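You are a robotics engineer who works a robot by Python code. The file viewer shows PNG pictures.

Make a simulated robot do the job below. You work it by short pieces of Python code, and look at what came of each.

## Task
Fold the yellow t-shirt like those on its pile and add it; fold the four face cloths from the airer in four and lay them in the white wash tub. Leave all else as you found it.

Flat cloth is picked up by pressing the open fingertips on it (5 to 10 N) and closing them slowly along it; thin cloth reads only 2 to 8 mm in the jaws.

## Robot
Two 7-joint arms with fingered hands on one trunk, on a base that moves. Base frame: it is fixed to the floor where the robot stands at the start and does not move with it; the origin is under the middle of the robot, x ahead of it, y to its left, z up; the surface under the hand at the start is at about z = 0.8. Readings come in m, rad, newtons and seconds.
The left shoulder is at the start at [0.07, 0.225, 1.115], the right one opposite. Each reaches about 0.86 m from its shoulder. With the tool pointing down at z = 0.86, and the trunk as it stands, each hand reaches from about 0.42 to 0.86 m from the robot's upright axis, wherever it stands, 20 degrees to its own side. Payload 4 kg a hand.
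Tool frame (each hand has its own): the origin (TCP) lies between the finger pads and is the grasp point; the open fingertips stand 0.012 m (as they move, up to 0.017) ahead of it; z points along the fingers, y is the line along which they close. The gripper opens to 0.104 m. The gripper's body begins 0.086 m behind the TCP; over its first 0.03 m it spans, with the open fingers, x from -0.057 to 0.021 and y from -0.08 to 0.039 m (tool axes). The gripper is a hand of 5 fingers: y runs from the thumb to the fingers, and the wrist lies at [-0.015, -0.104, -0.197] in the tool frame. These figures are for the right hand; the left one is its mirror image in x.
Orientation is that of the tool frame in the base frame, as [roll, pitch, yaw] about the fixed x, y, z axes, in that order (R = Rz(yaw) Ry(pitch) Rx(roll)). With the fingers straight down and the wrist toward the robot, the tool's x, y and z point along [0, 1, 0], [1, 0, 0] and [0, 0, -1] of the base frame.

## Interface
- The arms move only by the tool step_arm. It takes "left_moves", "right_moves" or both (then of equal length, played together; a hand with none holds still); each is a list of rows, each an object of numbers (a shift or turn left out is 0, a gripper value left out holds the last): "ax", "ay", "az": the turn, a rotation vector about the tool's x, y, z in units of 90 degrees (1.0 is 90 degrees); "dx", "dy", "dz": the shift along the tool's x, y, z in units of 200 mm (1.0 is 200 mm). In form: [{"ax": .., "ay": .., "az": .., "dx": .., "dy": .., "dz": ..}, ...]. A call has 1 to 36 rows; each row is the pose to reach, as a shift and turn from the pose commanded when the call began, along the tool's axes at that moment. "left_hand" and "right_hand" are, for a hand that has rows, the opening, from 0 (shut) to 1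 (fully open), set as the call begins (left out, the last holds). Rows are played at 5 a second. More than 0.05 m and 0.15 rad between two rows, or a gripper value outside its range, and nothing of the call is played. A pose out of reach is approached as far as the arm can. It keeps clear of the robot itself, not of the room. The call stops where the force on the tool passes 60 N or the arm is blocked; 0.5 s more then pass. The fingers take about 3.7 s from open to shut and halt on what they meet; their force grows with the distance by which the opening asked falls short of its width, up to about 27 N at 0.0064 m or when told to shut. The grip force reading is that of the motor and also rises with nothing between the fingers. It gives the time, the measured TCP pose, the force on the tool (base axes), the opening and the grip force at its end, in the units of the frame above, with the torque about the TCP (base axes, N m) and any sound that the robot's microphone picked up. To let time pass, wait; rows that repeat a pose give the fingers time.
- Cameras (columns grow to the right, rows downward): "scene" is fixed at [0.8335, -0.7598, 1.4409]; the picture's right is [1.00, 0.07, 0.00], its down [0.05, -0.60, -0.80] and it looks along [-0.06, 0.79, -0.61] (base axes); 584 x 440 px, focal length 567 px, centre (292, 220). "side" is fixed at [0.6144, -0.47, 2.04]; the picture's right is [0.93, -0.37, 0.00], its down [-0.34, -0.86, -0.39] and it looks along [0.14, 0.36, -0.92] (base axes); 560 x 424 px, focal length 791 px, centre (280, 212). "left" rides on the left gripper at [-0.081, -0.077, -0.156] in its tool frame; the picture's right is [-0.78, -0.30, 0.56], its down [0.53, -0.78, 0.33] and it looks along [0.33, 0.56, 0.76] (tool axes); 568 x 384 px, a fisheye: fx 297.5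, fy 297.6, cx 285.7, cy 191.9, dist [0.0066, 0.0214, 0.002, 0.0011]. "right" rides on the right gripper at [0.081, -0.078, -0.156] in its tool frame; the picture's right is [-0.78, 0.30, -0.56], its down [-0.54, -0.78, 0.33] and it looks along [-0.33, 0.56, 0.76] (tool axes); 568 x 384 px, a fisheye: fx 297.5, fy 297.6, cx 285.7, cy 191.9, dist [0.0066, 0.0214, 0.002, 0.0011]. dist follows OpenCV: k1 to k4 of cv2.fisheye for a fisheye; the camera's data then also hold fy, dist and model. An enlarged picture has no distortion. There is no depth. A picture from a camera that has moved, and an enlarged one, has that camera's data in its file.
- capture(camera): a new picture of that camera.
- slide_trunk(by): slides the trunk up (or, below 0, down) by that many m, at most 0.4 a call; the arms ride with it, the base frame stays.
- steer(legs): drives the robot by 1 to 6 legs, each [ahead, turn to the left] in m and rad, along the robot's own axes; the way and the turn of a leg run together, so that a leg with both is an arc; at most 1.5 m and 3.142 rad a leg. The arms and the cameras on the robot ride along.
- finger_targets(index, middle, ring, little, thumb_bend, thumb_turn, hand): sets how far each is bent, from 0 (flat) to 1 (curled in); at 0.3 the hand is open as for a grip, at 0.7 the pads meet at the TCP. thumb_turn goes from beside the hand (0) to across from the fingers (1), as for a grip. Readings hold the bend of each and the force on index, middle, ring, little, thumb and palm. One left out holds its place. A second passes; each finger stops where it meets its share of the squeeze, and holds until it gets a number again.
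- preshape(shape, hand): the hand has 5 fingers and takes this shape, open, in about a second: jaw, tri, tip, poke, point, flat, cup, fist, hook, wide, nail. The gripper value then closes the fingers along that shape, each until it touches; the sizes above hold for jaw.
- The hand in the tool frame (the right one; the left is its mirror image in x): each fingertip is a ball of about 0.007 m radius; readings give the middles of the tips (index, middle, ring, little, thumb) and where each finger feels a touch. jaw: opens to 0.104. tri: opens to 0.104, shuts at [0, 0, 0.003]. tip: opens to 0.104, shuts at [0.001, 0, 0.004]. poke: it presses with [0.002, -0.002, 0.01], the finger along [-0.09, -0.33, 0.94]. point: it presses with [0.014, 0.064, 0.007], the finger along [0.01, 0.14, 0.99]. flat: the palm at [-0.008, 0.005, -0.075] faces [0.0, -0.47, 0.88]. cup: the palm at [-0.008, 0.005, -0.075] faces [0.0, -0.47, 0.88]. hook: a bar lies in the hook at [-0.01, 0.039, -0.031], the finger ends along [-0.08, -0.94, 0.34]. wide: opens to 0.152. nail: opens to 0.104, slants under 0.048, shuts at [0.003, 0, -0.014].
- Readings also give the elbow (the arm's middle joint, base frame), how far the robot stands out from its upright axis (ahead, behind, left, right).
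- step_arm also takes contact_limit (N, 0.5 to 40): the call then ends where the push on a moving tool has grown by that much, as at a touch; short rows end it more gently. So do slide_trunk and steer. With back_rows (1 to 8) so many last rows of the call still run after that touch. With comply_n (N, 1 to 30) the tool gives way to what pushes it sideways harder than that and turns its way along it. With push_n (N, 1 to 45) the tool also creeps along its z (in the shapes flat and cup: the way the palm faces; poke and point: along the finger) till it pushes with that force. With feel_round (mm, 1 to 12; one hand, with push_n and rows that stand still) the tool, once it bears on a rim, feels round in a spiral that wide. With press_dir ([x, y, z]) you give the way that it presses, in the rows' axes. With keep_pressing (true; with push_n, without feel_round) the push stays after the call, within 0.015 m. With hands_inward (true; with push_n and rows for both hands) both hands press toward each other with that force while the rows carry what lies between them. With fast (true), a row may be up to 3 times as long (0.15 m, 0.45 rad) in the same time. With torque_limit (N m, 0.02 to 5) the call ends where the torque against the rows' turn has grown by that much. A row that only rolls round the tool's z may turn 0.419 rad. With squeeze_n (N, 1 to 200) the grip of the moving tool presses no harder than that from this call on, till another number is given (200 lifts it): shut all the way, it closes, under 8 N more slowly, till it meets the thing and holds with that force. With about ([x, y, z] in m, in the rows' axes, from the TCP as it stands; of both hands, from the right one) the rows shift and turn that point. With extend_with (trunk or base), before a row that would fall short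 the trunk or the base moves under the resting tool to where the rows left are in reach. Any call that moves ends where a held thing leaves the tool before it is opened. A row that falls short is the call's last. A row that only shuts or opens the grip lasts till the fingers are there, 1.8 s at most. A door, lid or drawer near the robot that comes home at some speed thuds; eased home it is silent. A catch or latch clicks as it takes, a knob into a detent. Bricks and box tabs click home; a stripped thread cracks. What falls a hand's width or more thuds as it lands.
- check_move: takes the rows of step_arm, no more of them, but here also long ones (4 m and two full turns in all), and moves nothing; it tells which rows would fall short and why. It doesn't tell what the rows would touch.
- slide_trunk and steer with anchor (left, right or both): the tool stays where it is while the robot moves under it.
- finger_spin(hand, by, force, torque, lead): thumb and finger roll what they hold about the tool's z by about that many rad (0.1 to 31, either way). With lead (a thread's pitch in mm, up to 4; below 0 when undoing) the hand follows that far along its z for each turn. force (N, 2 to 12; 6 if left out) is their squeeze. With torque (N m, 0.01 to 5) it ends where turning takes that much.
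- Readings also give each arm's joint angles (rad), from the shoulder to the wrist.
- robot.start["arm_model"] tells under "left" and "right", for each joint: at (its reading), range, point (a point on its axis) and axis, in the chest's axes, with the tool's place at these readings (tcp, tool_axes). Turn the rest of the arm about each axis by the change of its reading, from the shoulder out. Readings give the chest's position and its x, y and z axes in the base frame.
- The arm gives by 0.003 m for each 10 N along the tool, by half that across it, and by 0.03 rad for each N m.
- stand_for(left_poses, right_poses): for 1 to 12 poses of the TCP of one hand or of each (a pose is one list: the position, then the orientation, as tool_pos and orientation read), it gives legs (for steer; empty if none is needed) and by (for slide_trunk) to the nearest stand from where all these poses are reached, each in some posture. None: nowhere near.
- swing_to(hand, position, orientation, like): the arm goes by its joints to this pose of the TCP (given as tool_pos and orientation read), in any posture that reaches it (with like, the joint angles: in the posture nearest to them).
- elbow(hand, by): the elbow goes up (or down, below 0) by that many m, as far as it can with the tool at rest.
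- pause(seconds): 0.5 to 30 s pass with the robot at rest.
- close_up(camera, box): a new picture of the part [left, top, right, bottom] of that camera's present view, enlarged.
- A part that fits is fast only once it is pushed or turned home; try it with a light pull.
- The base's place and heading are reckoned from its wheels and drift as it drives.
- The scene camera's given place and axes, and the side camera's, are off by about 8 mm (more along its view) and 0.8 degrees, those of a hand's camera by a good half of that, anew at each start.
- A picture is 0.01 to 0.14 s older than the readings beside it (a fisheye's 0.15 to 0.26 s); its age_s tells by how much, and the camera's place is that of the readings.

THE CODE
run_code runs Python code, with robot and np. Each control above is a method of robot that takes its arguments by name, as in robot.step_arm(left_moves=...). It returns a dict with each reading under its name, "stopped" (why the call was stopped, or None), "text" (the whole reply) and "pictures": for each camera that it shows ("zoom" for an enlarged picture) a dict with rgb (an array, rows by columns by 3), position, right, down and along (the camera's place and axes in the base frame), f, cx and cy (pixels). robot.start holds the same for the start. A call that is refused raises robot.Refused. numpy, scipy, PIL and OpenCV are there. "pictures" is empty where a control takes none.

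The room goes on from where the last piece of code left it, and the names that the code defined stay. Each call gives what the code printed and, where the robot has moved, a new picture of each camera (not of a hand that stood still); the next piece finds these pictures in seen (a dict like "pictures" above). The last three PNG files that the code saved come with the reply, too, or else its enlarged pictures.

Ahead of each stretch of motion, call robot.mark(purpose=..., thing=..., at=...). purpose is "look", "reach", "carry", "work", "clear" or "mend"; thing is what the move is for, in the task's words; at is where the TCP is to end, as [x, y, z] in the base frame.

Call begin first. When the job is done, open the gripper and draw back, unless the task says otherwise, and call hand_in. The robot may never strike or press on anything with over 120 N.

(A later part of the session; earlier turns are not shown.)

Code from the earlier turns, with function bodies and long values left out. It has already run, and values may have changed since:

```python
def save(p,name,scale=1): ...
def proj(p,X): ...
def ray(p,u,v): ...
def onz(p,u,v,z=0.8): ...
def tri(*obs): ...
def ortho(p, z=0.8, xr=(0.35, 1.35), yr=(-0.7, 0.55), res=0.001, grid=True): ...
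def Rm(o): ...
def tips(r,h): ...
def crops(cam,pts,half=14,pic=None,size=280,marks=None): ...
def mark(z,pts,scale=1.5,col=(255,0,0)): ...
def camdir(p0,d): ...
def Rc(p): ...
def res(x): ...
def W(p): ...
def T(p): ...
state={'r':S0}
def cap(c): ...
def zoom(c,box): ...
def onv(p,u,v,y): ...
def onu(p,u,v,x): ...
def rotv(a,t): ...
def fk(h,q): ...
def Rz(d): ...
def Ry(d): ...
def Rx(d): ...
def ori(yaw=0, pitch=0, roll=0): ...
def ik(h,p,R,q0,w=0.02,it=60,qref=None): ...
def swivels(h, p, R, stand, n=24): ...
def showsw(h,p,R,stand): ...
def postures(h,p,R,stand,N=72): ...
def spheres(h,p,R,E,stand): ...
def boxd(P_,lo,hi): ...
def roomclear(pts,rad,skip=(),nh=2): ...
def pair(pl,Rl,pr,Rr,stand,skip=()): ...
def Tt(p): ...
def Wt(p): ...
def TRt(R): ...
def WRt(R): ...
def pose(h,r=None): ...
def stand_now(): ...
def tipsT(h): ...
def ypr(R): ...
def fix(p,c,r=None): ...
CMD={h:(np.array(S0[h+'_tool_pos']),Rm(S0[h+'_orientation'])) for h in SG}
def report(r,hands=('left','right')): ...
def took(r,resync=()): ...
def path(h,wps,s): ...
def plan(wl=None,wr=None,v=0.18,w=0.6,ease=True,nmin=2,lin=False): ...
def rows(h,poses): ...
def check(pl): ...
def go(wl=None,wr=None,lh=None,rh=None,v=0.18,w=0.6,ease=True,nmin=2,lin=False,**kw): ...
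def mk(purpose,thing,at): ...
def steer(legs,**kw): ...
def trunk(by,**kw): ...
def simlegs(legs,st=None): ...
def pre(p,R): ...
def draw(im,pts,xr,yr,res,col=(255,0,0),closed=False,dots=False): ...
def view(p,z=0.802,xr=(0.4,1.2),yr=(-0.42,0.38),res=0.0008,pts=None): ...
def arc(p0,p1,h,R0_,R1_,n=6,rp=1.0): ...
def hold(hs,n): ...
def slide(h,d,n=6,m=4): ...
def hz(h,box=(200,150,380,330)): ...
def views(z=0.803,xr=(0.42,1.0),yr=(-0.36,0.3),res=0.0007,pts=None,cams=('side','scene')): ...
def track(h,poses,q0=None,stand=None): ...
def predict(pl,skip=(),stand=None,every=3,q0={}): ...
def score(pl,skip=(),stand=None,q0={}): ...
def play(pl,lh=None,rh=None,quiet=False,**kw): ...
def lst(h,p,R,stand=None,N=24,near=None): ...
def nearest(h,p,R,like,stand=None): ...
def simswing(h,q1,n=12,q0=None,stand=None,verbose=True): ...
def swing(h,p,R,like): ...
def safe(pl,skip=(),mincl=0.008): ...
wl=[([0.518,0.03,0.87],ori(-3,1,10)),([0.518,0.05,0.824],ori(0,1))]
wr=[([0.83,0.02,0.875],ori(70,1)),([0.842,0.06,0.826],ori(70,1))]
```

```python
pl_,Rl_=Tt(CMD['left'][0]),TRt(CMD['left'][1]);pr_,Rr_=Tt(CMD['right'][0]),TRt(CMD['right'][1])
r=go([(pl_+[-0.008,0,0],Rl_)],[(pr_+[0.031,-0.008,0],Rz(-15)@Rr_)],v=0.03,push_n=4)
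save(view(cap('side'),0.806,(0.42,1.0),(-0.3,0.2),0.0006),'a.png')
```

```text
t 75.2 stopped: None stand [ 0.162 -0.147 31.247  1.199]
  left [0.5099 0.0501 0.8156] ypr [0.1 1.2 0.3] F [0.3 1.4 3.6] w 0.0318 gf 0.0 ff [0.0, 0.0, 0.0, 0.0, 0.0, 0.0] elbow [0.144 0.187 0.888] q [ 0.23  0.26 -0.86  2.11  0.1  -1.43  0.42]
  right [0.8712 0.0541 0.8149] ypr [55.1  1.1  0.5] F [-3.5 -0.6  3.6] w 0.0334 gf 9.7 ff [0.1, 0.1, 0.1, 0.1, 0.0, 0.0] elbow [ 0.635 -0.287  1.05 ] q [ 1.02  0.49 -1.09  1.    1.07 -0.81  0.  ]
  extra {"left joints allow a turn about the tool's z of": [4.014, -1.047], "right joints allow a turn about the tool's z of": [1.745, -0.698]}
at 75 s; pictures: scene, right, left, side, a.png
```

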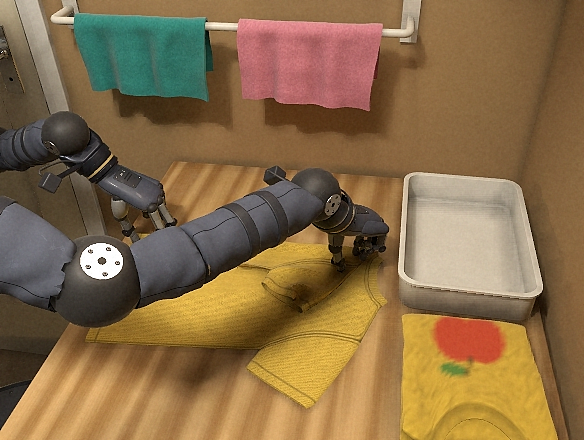

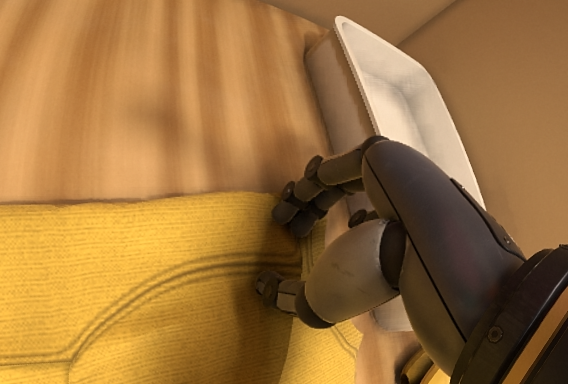

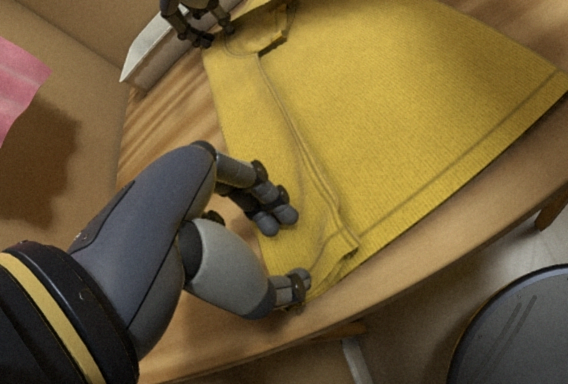

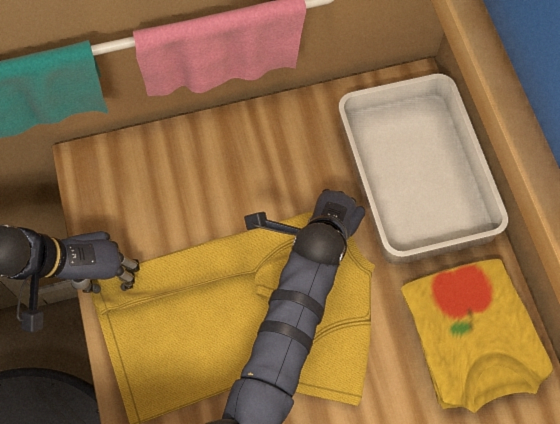

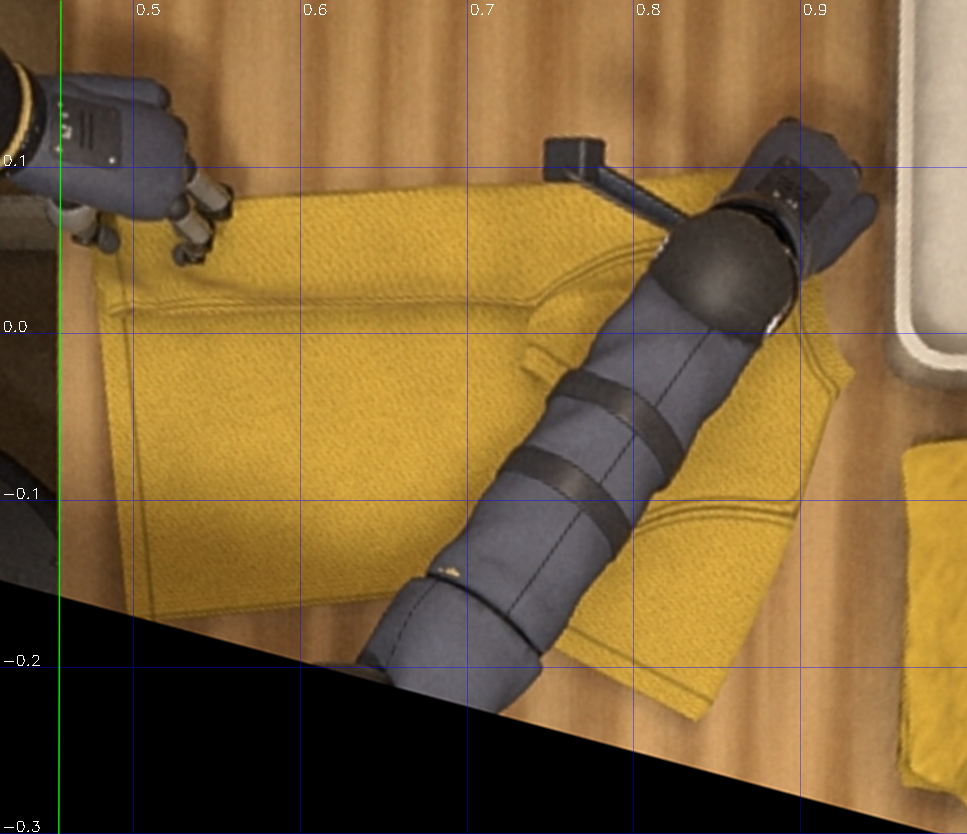

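```python
zs=zoom('scene',[60,280,380,440]);save(view(zs,0.803,(0.45,0.95),(-0.28,0.0),0.0005),'a.png')
e1=np.array([np.cos(np.radians(3.6)),np.sin(np.radians(3.6)),0]);e2=np.array([-e1[1],e1[0],0]);Osh=np.array([0.4855,-0.004,0])
SH=lambda s,t,z:Osh+s*e1+t*e2+[0,0,z]
gl=SH(0.024,-0.167+0.024,0.813);gr=np.array([0.795,-0.210,0.813])+0.025*np.array([0.454,0.891,0])
A=plan([([0.51,0.045,0.85],ori(-5)),([0.515,-0.10,0.86],ori(-60)),(gl+[0,0,0.01],ori(-82,1))],[([0.868,0.045,0.85],ori(56)),([0.82,-0.14,0.86],ori(61)),(gr+[0,0,0.01],ori(63,1))],v=0.2,w=0.7)
sc=score(A);print(sc)
q0={h:sc[h][-1] for h in sc}
class tmpcmd:
    def __init__(s,d): s.d=d
    def __enter__(s): s.o=dict(CMD);CMD.update({h:(Wt(p),WRt(R)) for h,(p,R) in s.d.items()})
    def __exit__(s,*a): CMD.update(s.o)
with tmpcmd({'left':(gl,ori(-82,1)),'right':(gr,ori(63,1))}):
    for pt in(-25,-40):
        B=plan(arc(gl,SH(0.024,-0.06,0.83),0.028,ori(-82,1),ori(-82,45)),arc(gr,SH(0.318,0.0,0.83),0.065,ori(63,1),ori(120,pt)),v=0.12)
        print(score(B,q0=q0))
```

```text
{'left': ((0.046, 'rail5'), 'err 0.000', 'dq 0.15', 'lim 0.36', array([0.29, 0.16, 0.94]), array([ 0.61, -0.04, -1.15,  1.64,  0.99, -1.37, -0.67])), 'right': ((0.035, 'tub15'), 'err 0.000', 'dq 0.10', 'lim 0.87', array([ 0.57, -0.51,  1.1 ]), array([ 0.68,  1.21, -1.  ,  1.63,  1.45, -0.66, -0.29]))}
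{'left': ((0.047, 'table13'), 'err 0.000', 'dq 0.11', 'lim 0.37', array([0.19, 0.19, 0.9 ]), array([ 0.35,  0.18, -0.72,  1.47,  1.77, -1.31, -1.48])), 'right': ((0.063, 'table15'), 'err 0.000', 'dq 0.13', 'lim 0.62', array([ 0.64, -0.24,  1.09]), array([ 1.19,  0.37, -1.24,  0.88,  1.36, -1.39, -1.11]))}
{'left': ((0.047, 'table13'), 'err 0.000', 'dq 0.10', 'lim 0.37', array([0.19, 0.19, 0.9 ]), array([ 0.35,  0.18, -0.72,  1.47,  1.77, -1.31, -1.48])), 'right': ((0.049, 'table15'), 'err 0.000', 'dq 0.15', 'lim 0.54', array([ 0.63, -0.2 ,  1.09]), array([ 1.23,  0.26, -1.35,  0.82,  1.19, -1.47, -1.  ]))}
at 76 s; pictures: a.png
```

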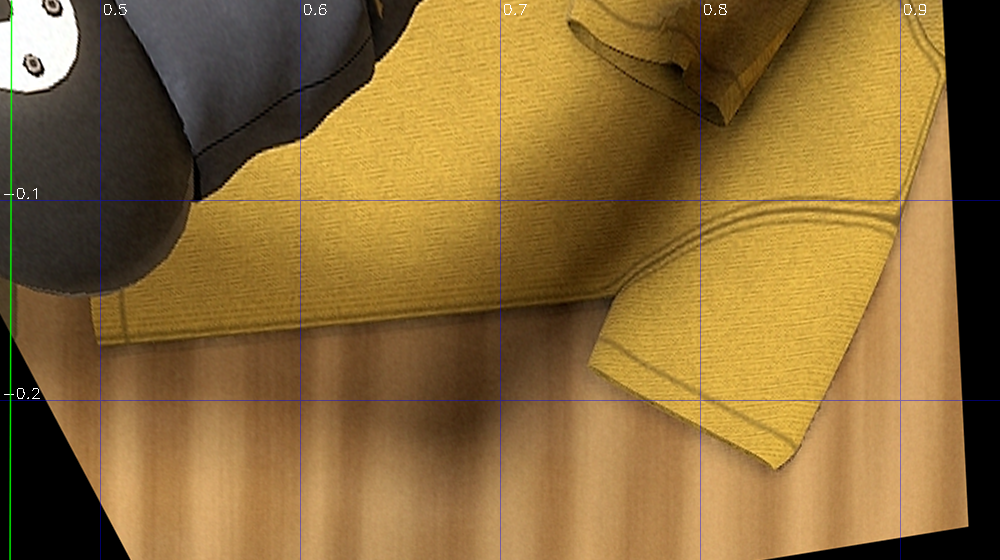

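```python
gl=np.array([0.5205,-0.1445,0.821]);gr=np.array([0.809,-0.190,0.821])
A=plan([([0.51,0.045,0.85],ori(-5)),([0.517,-0.10,0.86],ori(-62)),(gl,ori(-85,1))],[([0.868,0.045,0.85],ori(56)),([0.82,-0.14,0.86],ori(61)),(gr,ori(62,1))],v=0.2,w=0.7)
mk('reach','yellow t-shirt',gr)
r=play(safe(A),lh=0.28,rh=0.28,quiet=True)
mk('work','yellow t-shirt',gr-[0,0,0.008])
r=play(hold(['left','right'],6),push_n=6)
save(hz('left'),'a.png',1.2);save(hz('right'),'b.png',1.2)
```

```text
{'left': ((0.044, 'rail5'), 'err 0.000', 'dq 0.16', 'lim 0.35', array([0.29, 0.16, 0.94]), array([ 0.63, -0.05, -1.15,  1.61,  1.02, -1.38, -0.73])), 'right': ((0.035, 'tub15'), 'err 0.000', 'dq 0.10', 'lim 0.87', array([ 0.57, -0.51,  1.1 ]), array([ 0.68,  1.21, -1.01,  1.62,  1.44, -0.66, -0.28]))}
t 80.2 stopped: None stand [ 0.162 -0.147 31.242  1.2  ]
  left [ 0.5199 -0.1454  0.8134] ypr [-85.    0.9   0. ] F [-1.5  1.4  4.4] w 0.0299 gf 0.0 ff [0.0, 0.0, 0.1, 0.1, 0.0, 0.1] elbow [0.302 0.169 0.948] q [ 0.68 -0.02 -1.23  1.59  1.07 -1.31 -0.7 ]
  right [ 0.811  -0.1917  0.8136] ypr [61.7  0.8  0.1] F [-0.8  1.1  4.8] w 0.0281 gf 0.0 ff [0.0, 0.0, 0.0, 0.0, 0.0, 0.1] elbow [ 0.575 -0.513  1.1  ] q [ 0.66  1.2  -1.    1.6   1.45 -0.65 -0.29]
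  extra {'left_mean force': [-1.03, 2.89, 1.3], 'right_mean force': [-0.43, 1.45, 1.9], "left joints allow a turn about the tool's z of": [0.873, -1.396], "right joints allow a turn about the tool's z of": [3.142, -2.618]}
at 80 s; pictures: scene, right, left, side, a.png, b.png
```

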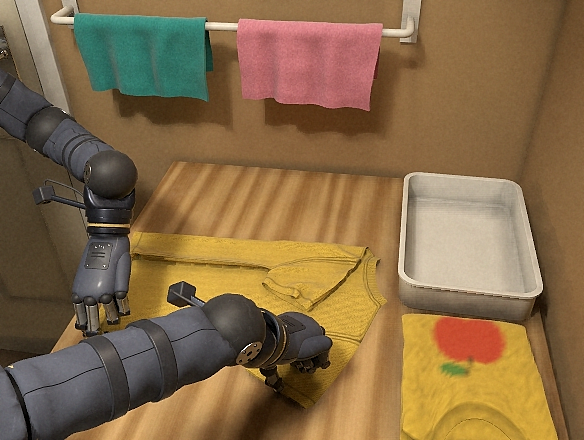

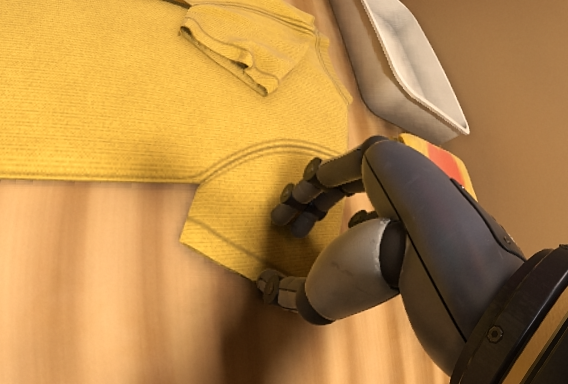

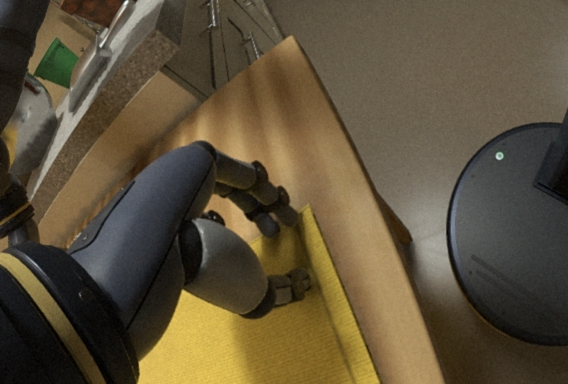

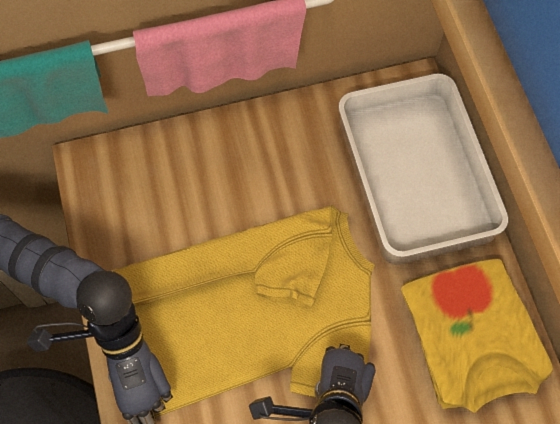

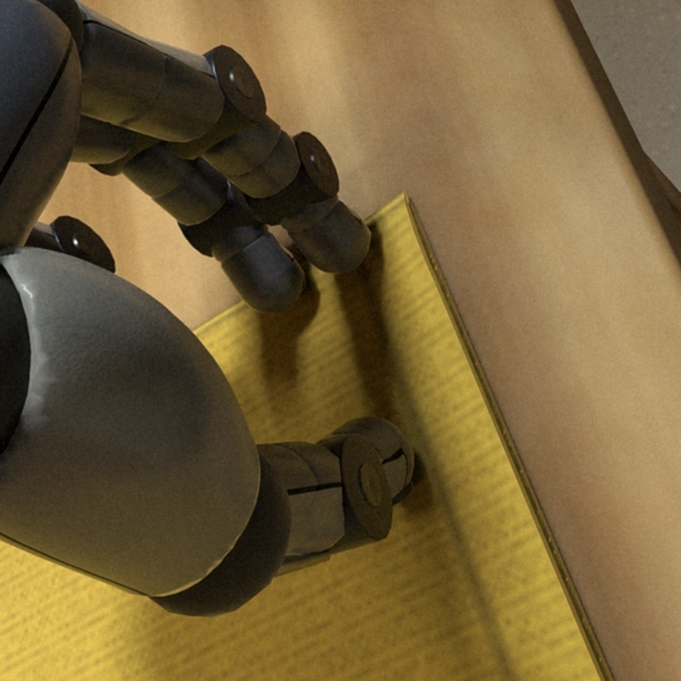

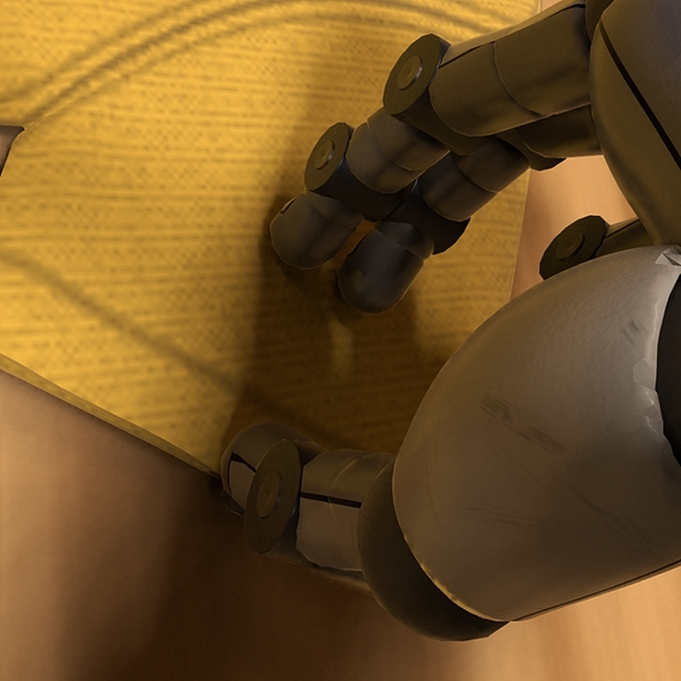

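```python
r=play({'left':slide('left',[-0.0007,0.008,0],5,4),'right':slide('right',0.016*np.array([0.47,0.883,0]),5,4)},lh=0,rh=0,push_n=7)
save(hz('left'),'a.png',1.2);save(hz('right'),'b.png',1.2)
save(view(cap('side'),0.806,(0.42,1.0),(-0.3,0.2),0.0006),'c.png')
```

```text
t 82.5 stopped: None stand [ 0.162 -0.147 31.247  1.2  ]
  left [ 0.5196 -0.1375  0.8134] ypr [-85.    0.9   0.1] F [-1.5  2.8  5.1] w 0.0 gf 26.6 ff [0.0, 0.0, 0.0, 0.0, 0.1, 0.0] elbow [0.3   0.174 0.948] q [ 0.68 -0.01 -1.22  1.6   1.08 -1.31 -0.71]
  right [ 0.818  -0.177   0.8136] ypr [61.7  0.9  0.1] F [-2.1 -1.   7.3] w 0.0 gf 26.7 ff [0.1, 0.0, 0.0, 0.0, 0.0, 0.1] elbow [ 0.581 -0.501  1.092] q [ 0.69  1.15 -1.    1.56  1.42 -0.67 -0.28]
  extra {'left_mean force': [-1.69, 2.24, 6.54], 'right_mean force': [-1.87, -1.03, 6.97], "left joints allow a turn about the tool's z of": [0.873, -1.396], "right joints allow a turn about the tool's z of": [3.316, -2.443]}
at 83 s; pictures: scene, right, left, side, a.png, b.png, c.png
```

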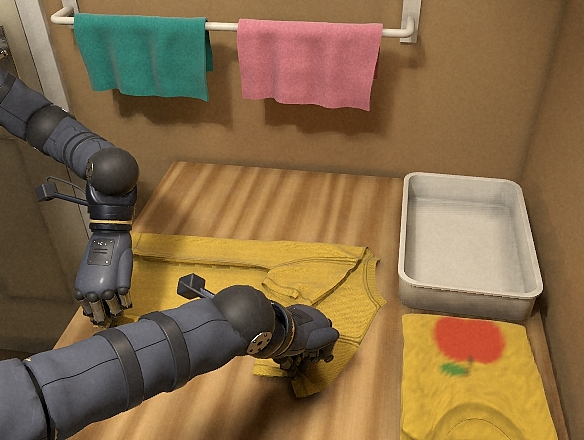

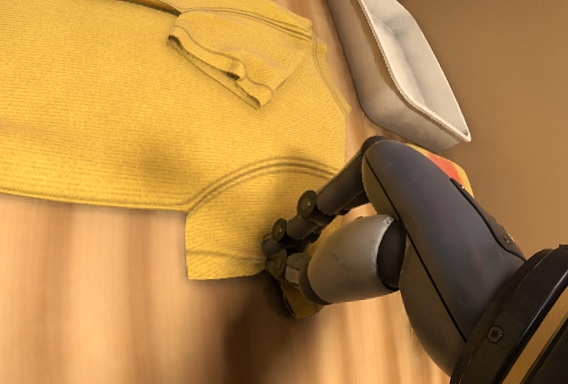

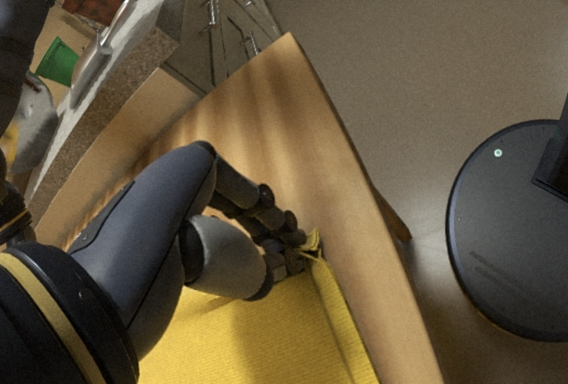

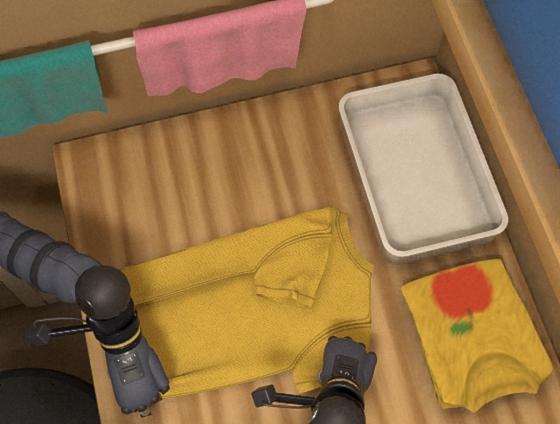

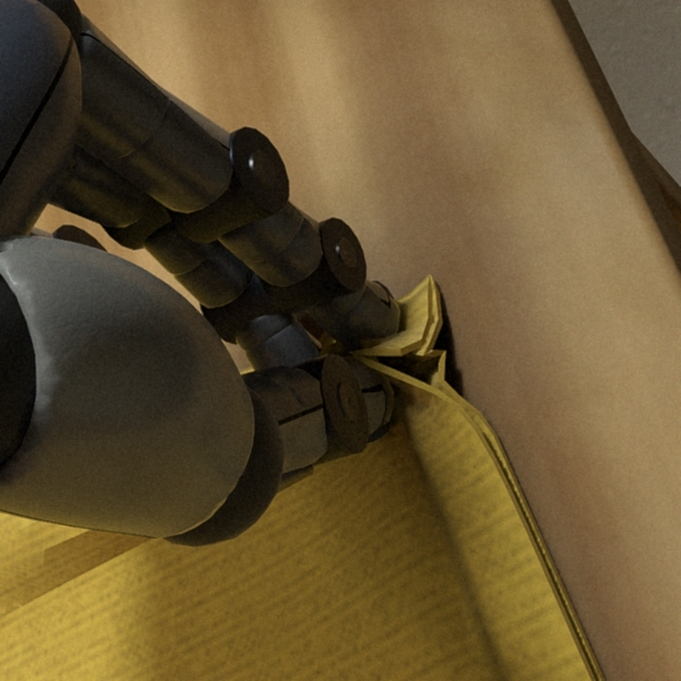

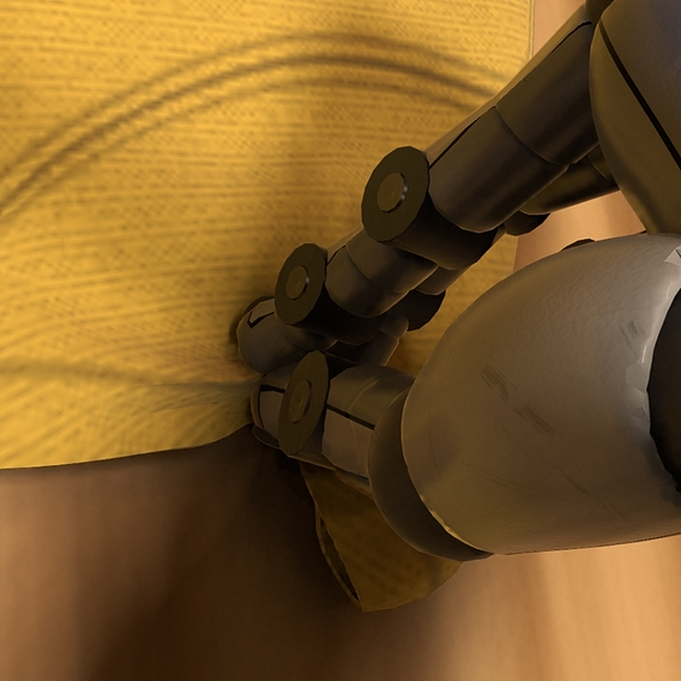

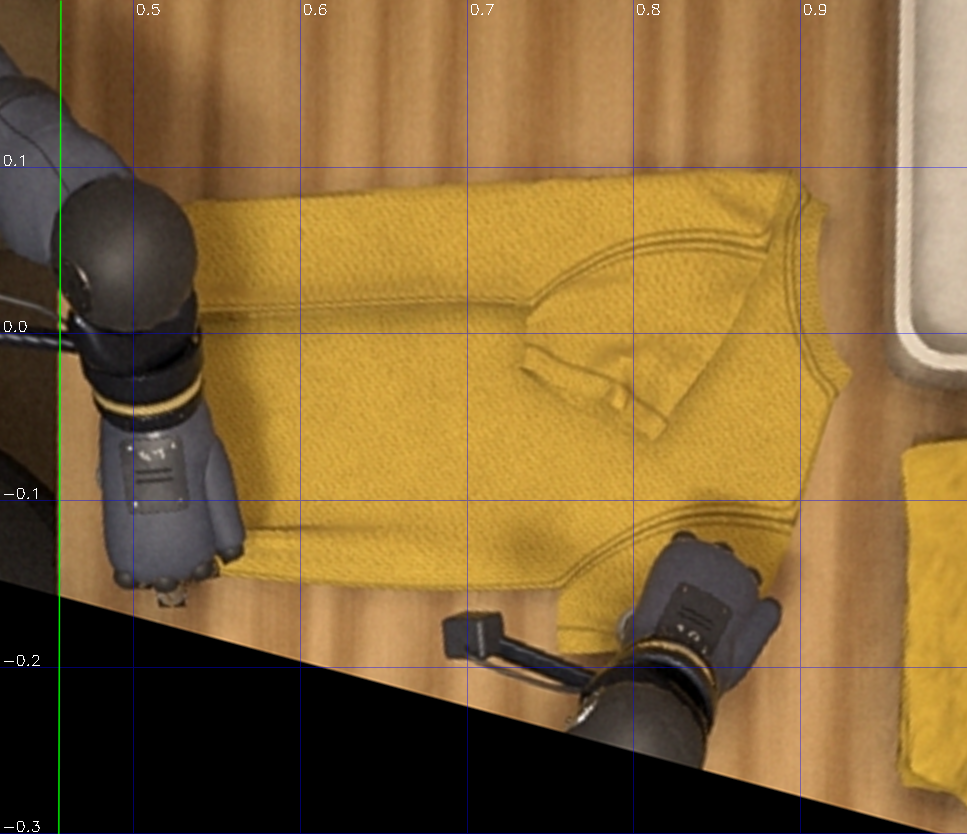

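```python
pl_=pose('left')[0];pr_=pose('right')[0]
aL=arc(pl_,SH(0.026,-0.064,0.831),0.03,ori(-85,1),ori(-85,46));aR=arc(pr_,SH(0.321,0.0,0.834),0.07,ori(62,1),ori(118,-38))
mk('work','yellow t-shirt',aR[-1][0])
r=play(safe(plan(aL,aR,v=0.11,w=0.5)))
save(view(cap('side'),0.806,(0.42,1.0),(-0.3,0.2),0.0006),'a.png');save(zoom('scene',[70,200,400,380]),'b.png',1.8)
```

```text
{'left': ((0.023, 'rail5'), 'err 0.000', 'dq 0.08', 'lim 0.40', array([0.2 , 0.2 , 0.91]), array([ 0.41,  0.18, -0.79,  1.41,  1.85, -1.31, -1.52])), 'right': ((0.055, 'table15'), 'err 0.000', 'dq 0.12', 'lim 0.54', array([ 0.64, -0.2 ,  1.1 ]), array([ 1.23,  0.27, -1.33,  0.8 ,  1.22, -1.46, -0.99]))}
t 86.2 stopped: None stand [ 0.163 -0.147 31.247  1.2  ]
  left [ 0.516  -0.066   0.8306] ypr [-85.   45.8  -0.2] F [-4.   3.1  0.2] w 0.0 gf 26.6 ff [0.0, 0.0, 0.0, 0.0, 0.1, 0.0] elbow [0.206 0.195 0.905] q [ 0.41  0.18 -0.79  1.41  1.84 -1.31 -1.51]
  right [0.8064 0.0158 0.834 ] ypr [118.2 -37.8  -0. ] F [1.  1.5 0. ] w 0.0 gf 27.4 ff [0.0, 0.0, 0.0, 0.1, 0.1, 0.1] elbow [ 0.636 -0.204  1.094] q [ 1.22  0.27 -1.3   0.82  1.2  -1.47 -0.99]
  extra {"left joints allow a turn about the tool's z of": [1.92, -2.443], "right joints allow a turn about the tool's z of": [2.793, -0.349]}
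at 87 s; pictures: scene, right, left, side, a.png, b.png
```

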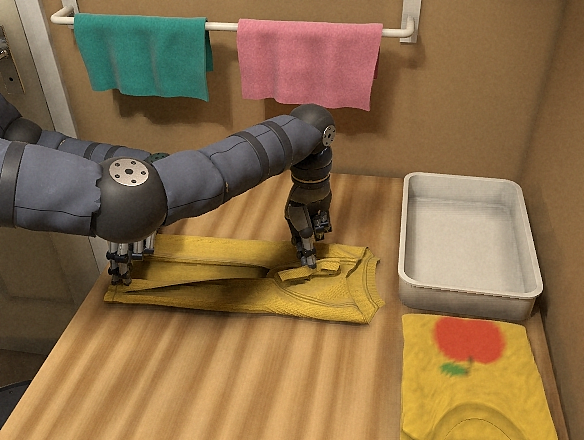

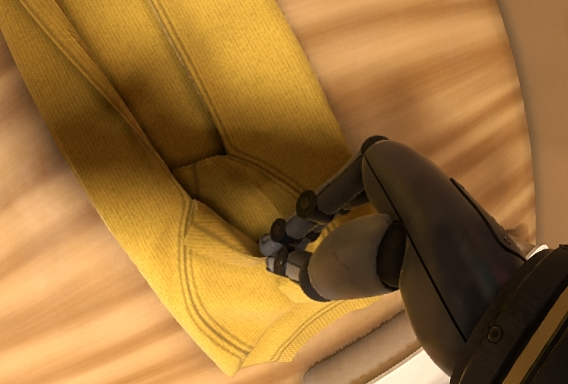

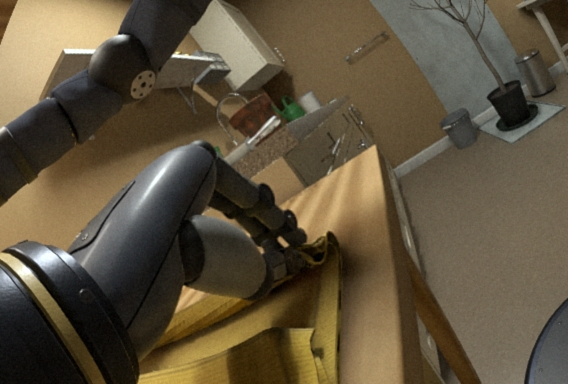

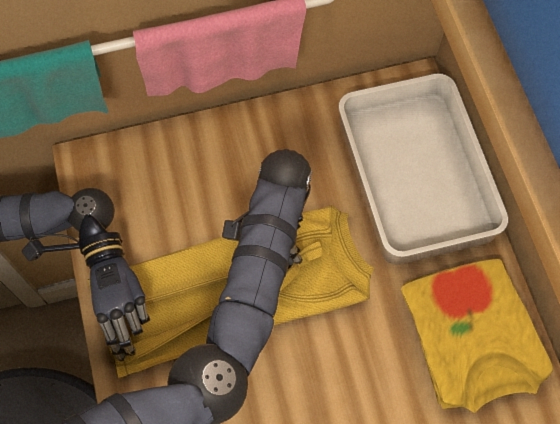

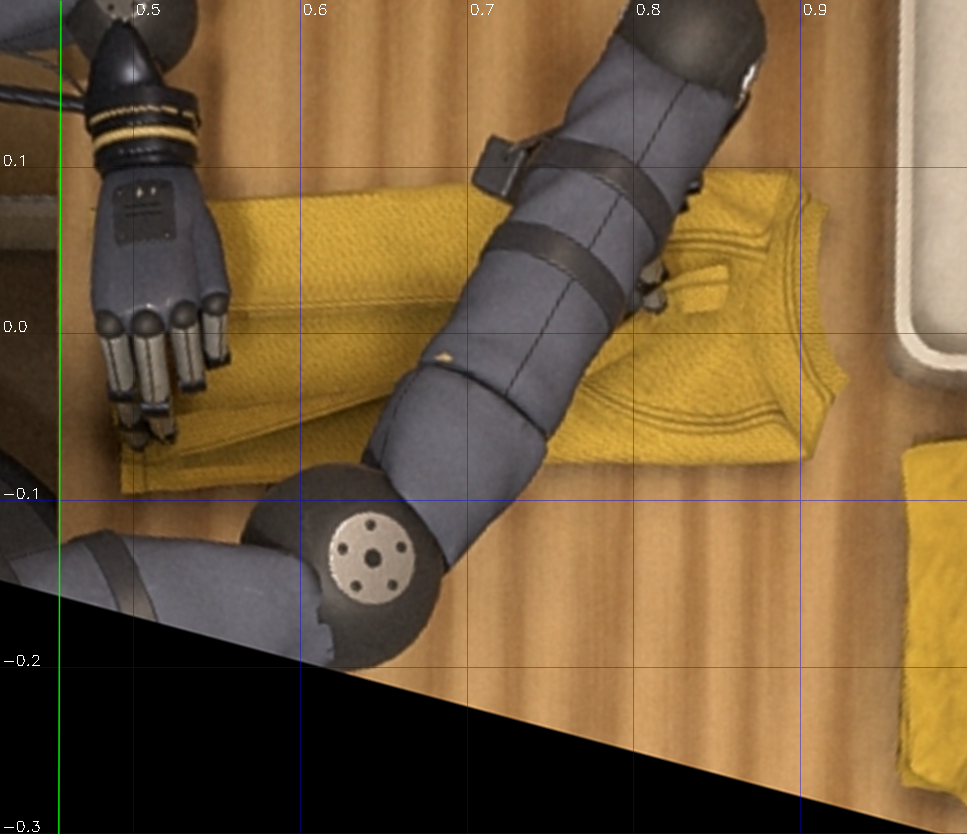

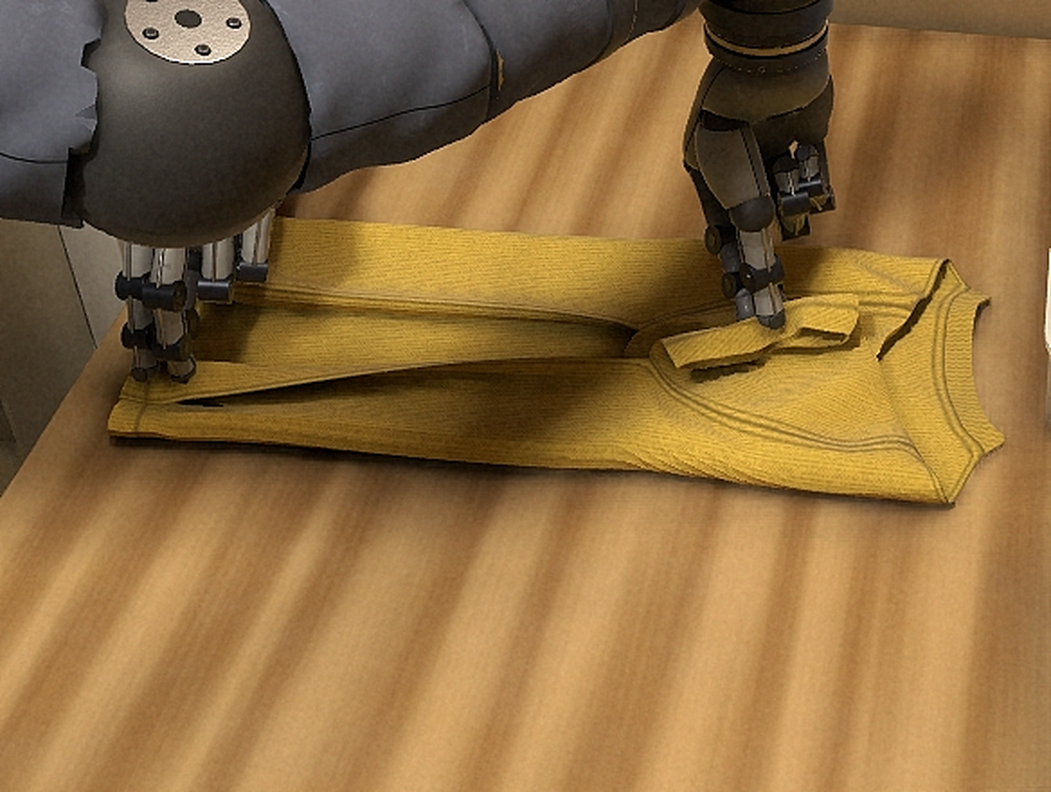

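```python
mk('clear','yellow t-shirt',[0.80,0.05,0.89])
pl_,Rl_=pose('left');pr_,Rr_=pose('right')
r=play({'left':slide('left',[0,0.008,0.008],4,0),'right':slide('right',[-0.003,0.006,0.008],4,0)},lh=0.28,rh=0.28,quiet=True)
wl=[(pl_+[0,0.04,0.04],ori(-78,38)),([0.53,0.02,0.91],ori(-45,10))];wr=[(pr_+[-0.01,0.025,0.04],ori(112,-30)),([0.80,-0.06,0.92],ori(75,-5))]
r=play(safe(plan(wl,wr,v=0.14)))
save(view(cap('side'),0.806,(0.42,1.0),(-0.3,0.2),0.0006),'a.png');save(zoom('scene',[70,200,400,380]),'b.png',1.8)
```

```text
{'left': ((-0.026, 'rail7'), 'err 0.000', 'dq 0.19', 'lim 0.43', array([0.21, 0.28, 0.95]), array([ 0.61,  0.41, -0.88,  2.08,  0.95, -1.25, -0.16])), 'right': ((0.069, 'table15'), 'err 0.000', 'dq 0.12', 'lim 0.51', array([ 0.63, -0.41,  1.09]), array([ 0.98,  0.87, -0.93,  1.56,  1.33, -1.18, -0.24]))}
Traceback (most recent call last):
  File "code49", line 6, in <module>
    r=play(safe(plan(wl,wr,v=0.14)))
           ~~~~^^^^^^^^^^^^^^^^^^^^
  File "code43", line 7, in safe
    if not ok: raise RuntimeError('not played: '+t)
               ^^^^^^^^^^^^^^^^^^^^^^^^^^^^^^^^^^^^
RuntimeError: not played: every row is in reach
at 88 s; pictures: scene, right, left, side
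```

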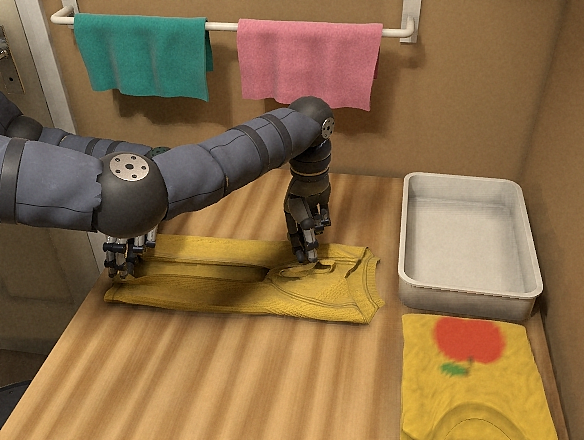

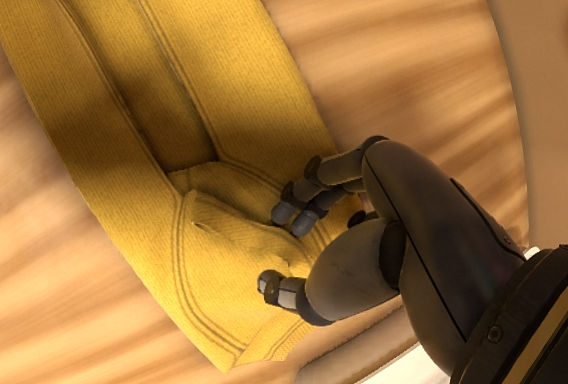

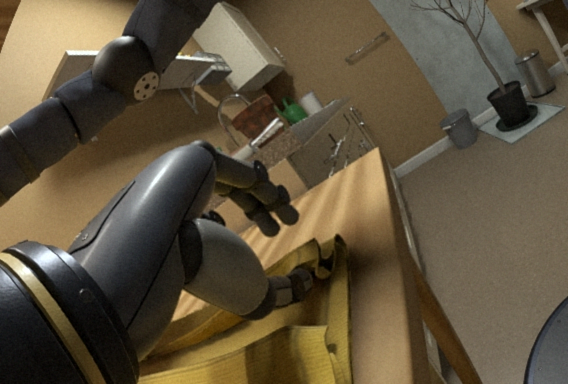

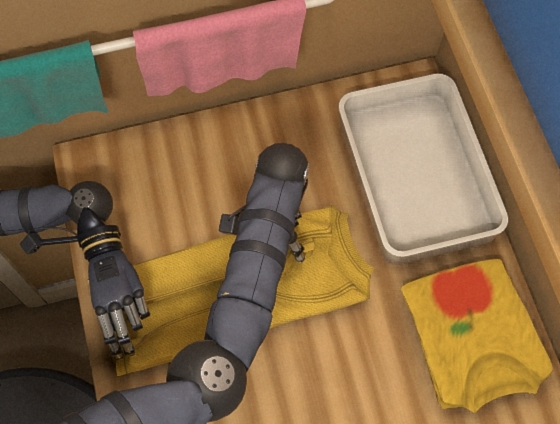

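```python
report(state['r'])
save(zoom('left',[230,170,390,330]),'a.png',1.5);save(zoom('scene',[90,230,210,320]),'b.png',1.6);save(zoom('scene',[255,225,375,315]),'c.png',1.6)
```

```text
t 87.9 stopped: None stand [ 0.163 -0.147 31.247  1.2  ]
  left [ 0.5167 -0.0574  0.8379] ypr [-84.9  45.7  -0.3] F [-4.3  1.4 -0.8] w 0.0307 gf 0.1 ff [0.0, 0.0, 0.0, 0.0, 0.0, 0.0] elbow [0.205 0.2   0.908] q [ 0.42  0.19 -0.78  1.43  1.85 -1.32 -1.49]
  right [0.804  0.0222 0.8425] ypr [118.  -37.8   0. ] F [ 1.2  3.3 -1. ] w 0.0296 gf 0.1 ff [0.1, 0.0, 0.0, 0.1, 0.0, 0.1] elbow [ 0.637 -0.2    1.098] q [ 1.23  0.26 -1.3   0.82  1.2  -1.49 -0.98]
  extra {"left joints allow a turn about the tool's z of": [1.92, -2.443], "right joints allow a turn about the tool's z of": [2.793, -0.349]}
at 88 s; pictures: a.png, b.png, c.png
```

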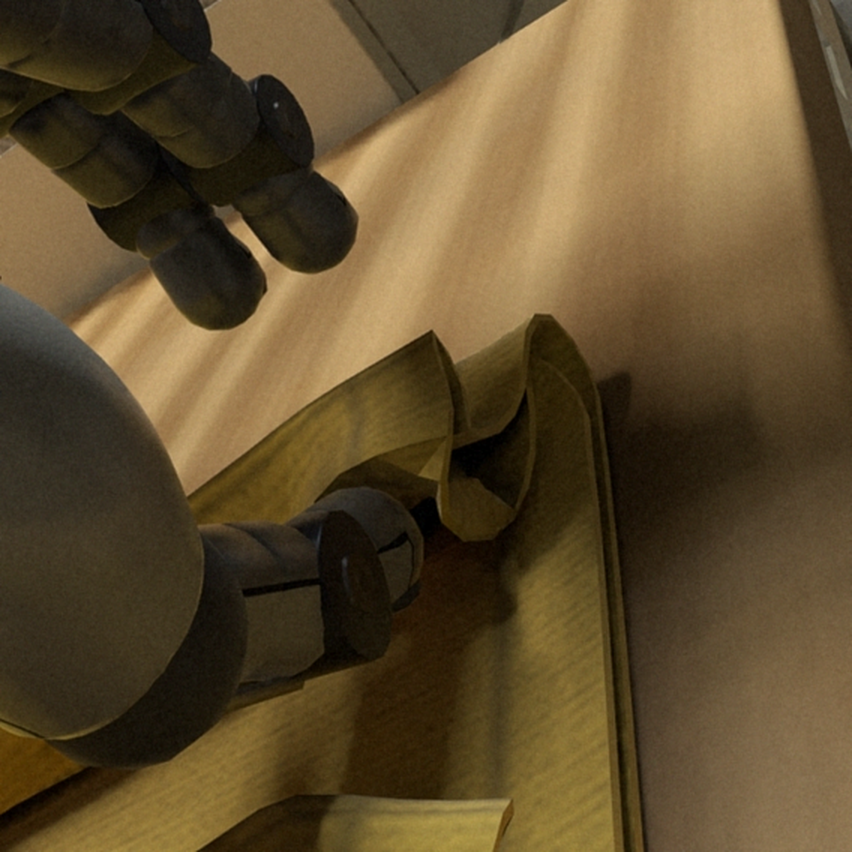

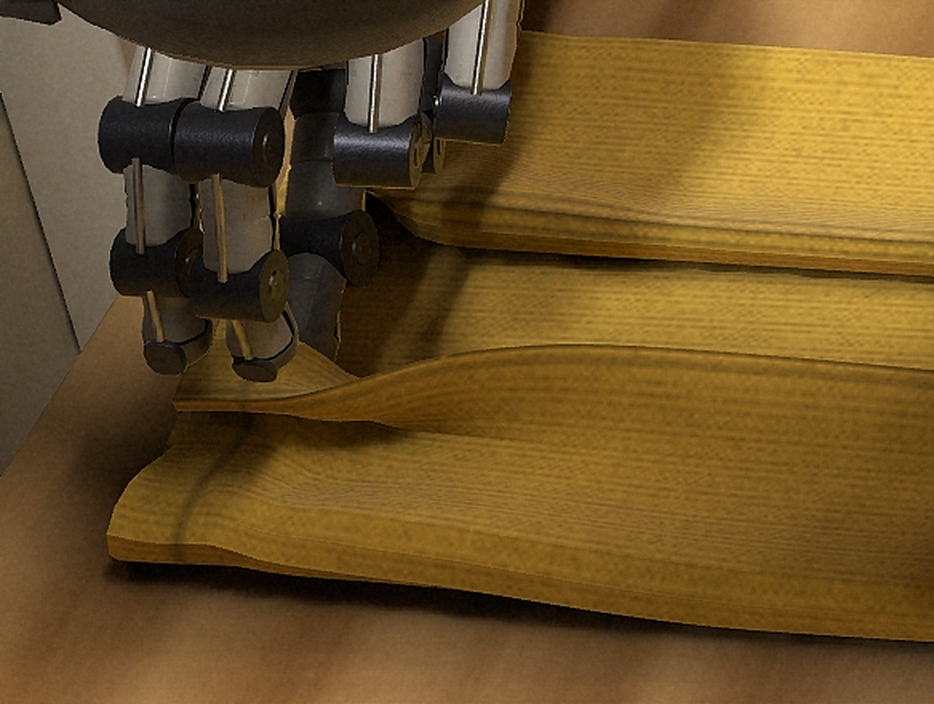

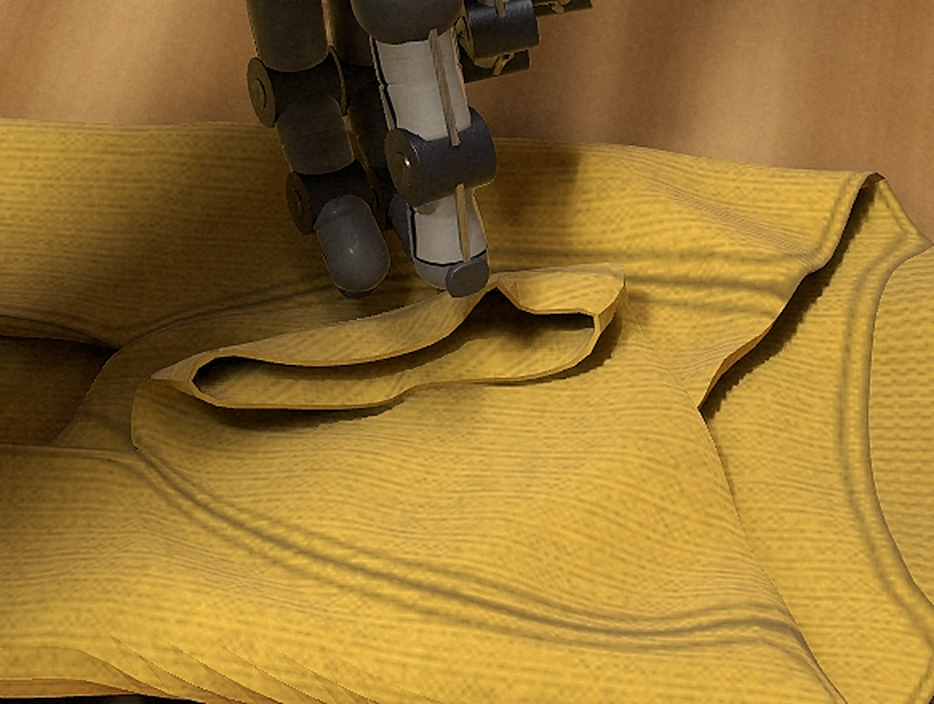

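```python
za=zoom('left',[230,170,390,330]);zb=zoom('scene',[90,230,210,320]);zc=zoom('scene',[255,225,375,315]);zd=zoom('right',[170,160,330,320])
print('hem lip',tri((za,433/1.5,332/1.5),(zb,175/1.6,405/1.6)))
print('hem fold',tri((za,545/1.5,316/1.5),(zb,110/1.6,538/1.6)))
print(tipsT('left').round(3)[[0,1,4]],tipsT('right').round(3)[[0,1,4]])
for z in(0.825,0.835):
    print(z,[onz(zc,a/1.6,b/1.6,z).round(3) for a,b in[(150,380),(420,385),(600,335),(625,268)]])
save(zd,'a.png',1.5)
```

```text
hem lip (array([ 0.50410613, -0.07338944,  0.83005264]), [0.0006, 0.0006])
hem fold (array([ 0.49786231, -0.09731852,  0.81493759]), [0.0009, 0.0009])
[[ 0.509 -0.077  0.851]
 [ 0.528 -0.074  0.851]
 [ 0.516 -0.044  0.819]] [[0.789 0.031 0.826]
 [0.805 0.039 0.826]
 [0.813 0.004 0.854]]
0.825 [array([ 0.751, -0.011,  0.825]), array([ 0.807, -0.004,  0.825]), array([0.842, 0.017, 0.825]), array([0.844, 0.039, 0.825])]
0.835 [array([ 0.754, -0.021,  0.835]), array([ 0.808, -0.014,  0.835]), array([0.843, 0.006, 0.835]), array([0.845, 0.028, 0.835])]
at 88 s; pictures: a.png
```

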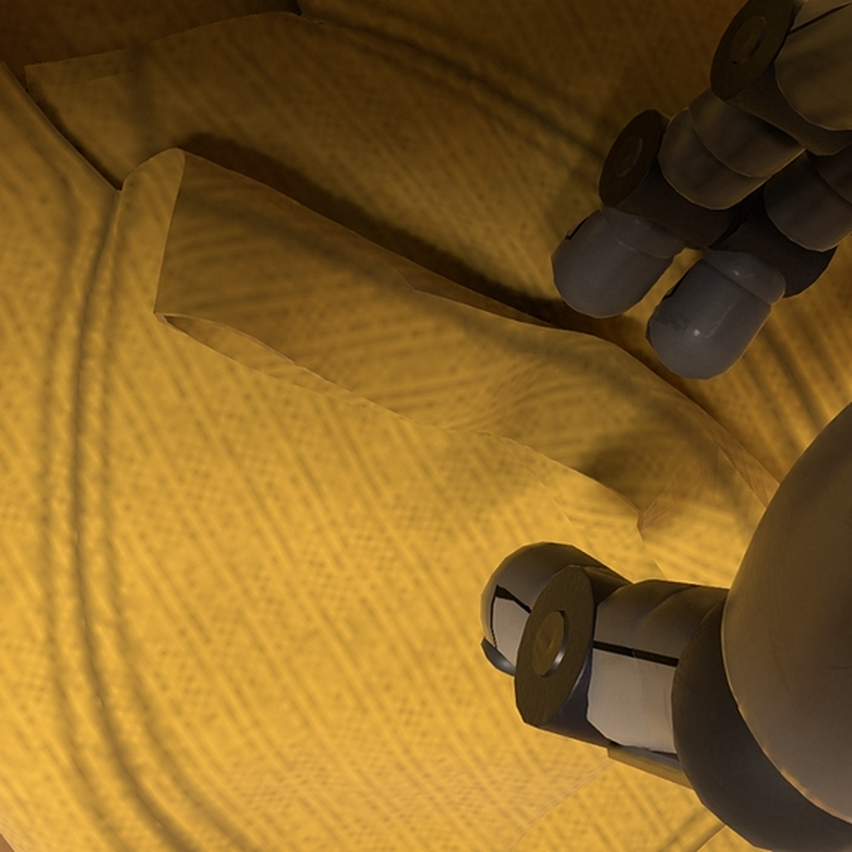

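```python
def bytip(h,which,X,R):
    t=np.array(state['r'][h+'_fingertips']);t=t[4] if which=='th' else (t[0]+t[1])/2
    return (np.array(X)-R@t,R)
wl=[bytip('left','f',[0.517,-0.094,0.842],ori(-75,5)),bytip('left','f',[0.517,-0.088,0.826],ori(-70,-14)),bytip('left','f',[0.515,-0.025,0.824],ori(-62,-16)),([0.53,-0.02,0.885],ori(-40,-5))]
wr=[bytip('right','th',[0.815,-0.028,0.846],ori(108,-3)),bytip('right','th',[0.815,-0.026,0.829],ori(105,16)),bytip('right','th',[0.797,0.045,0.827],ori(102,18)),([0.80,0.03,0.89],ori(85,8))]
pl=plan(wl,wr,v=0.09,w=0.7)
mk('work','yellow t-shirt',wr[2][0])
r=play(safe(pl))
save(view(cap('side'),0.806,(0.42,1.0),(-0.3,0.2),0.0006),'a.png');save(zoom('scene',[70,200,400,380]),'b.png',1.8)
```

```text
{'left': ((-0.035, 'rail5'), 'err 0.000', 'dq 0.18', 'lim 0.48', array([0.27, 0.24, 0.96]), array([ 0.71,  0.21, -1.06,  1.98,  0.76, -1.5 ,  0.1 ])), 'right': ((0.065, 'table15'), 'err 0.000', 'dq 0.20', 'lim 0.52', array([ 0.63, -0.36,  1.05]), array([ 0.94,  0.7 , -0.93,  1.37,  1.45, -0.96, -0.56]))}
Traceback (most recent call last):
  File "code52", line 9, in <module>
    r=play(safe(pl))
           ~~~~^^^^
  File "code43", line 7, in safe
    if not ok: raise RuntimeError('not played: '+t)
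               ^^^^^^^^^^^^^^^^^^^^^^^^^^^^^^^^^^^^
RuntimeError: not played: every row is in reach
at 88 s; pictures: scene, side
```

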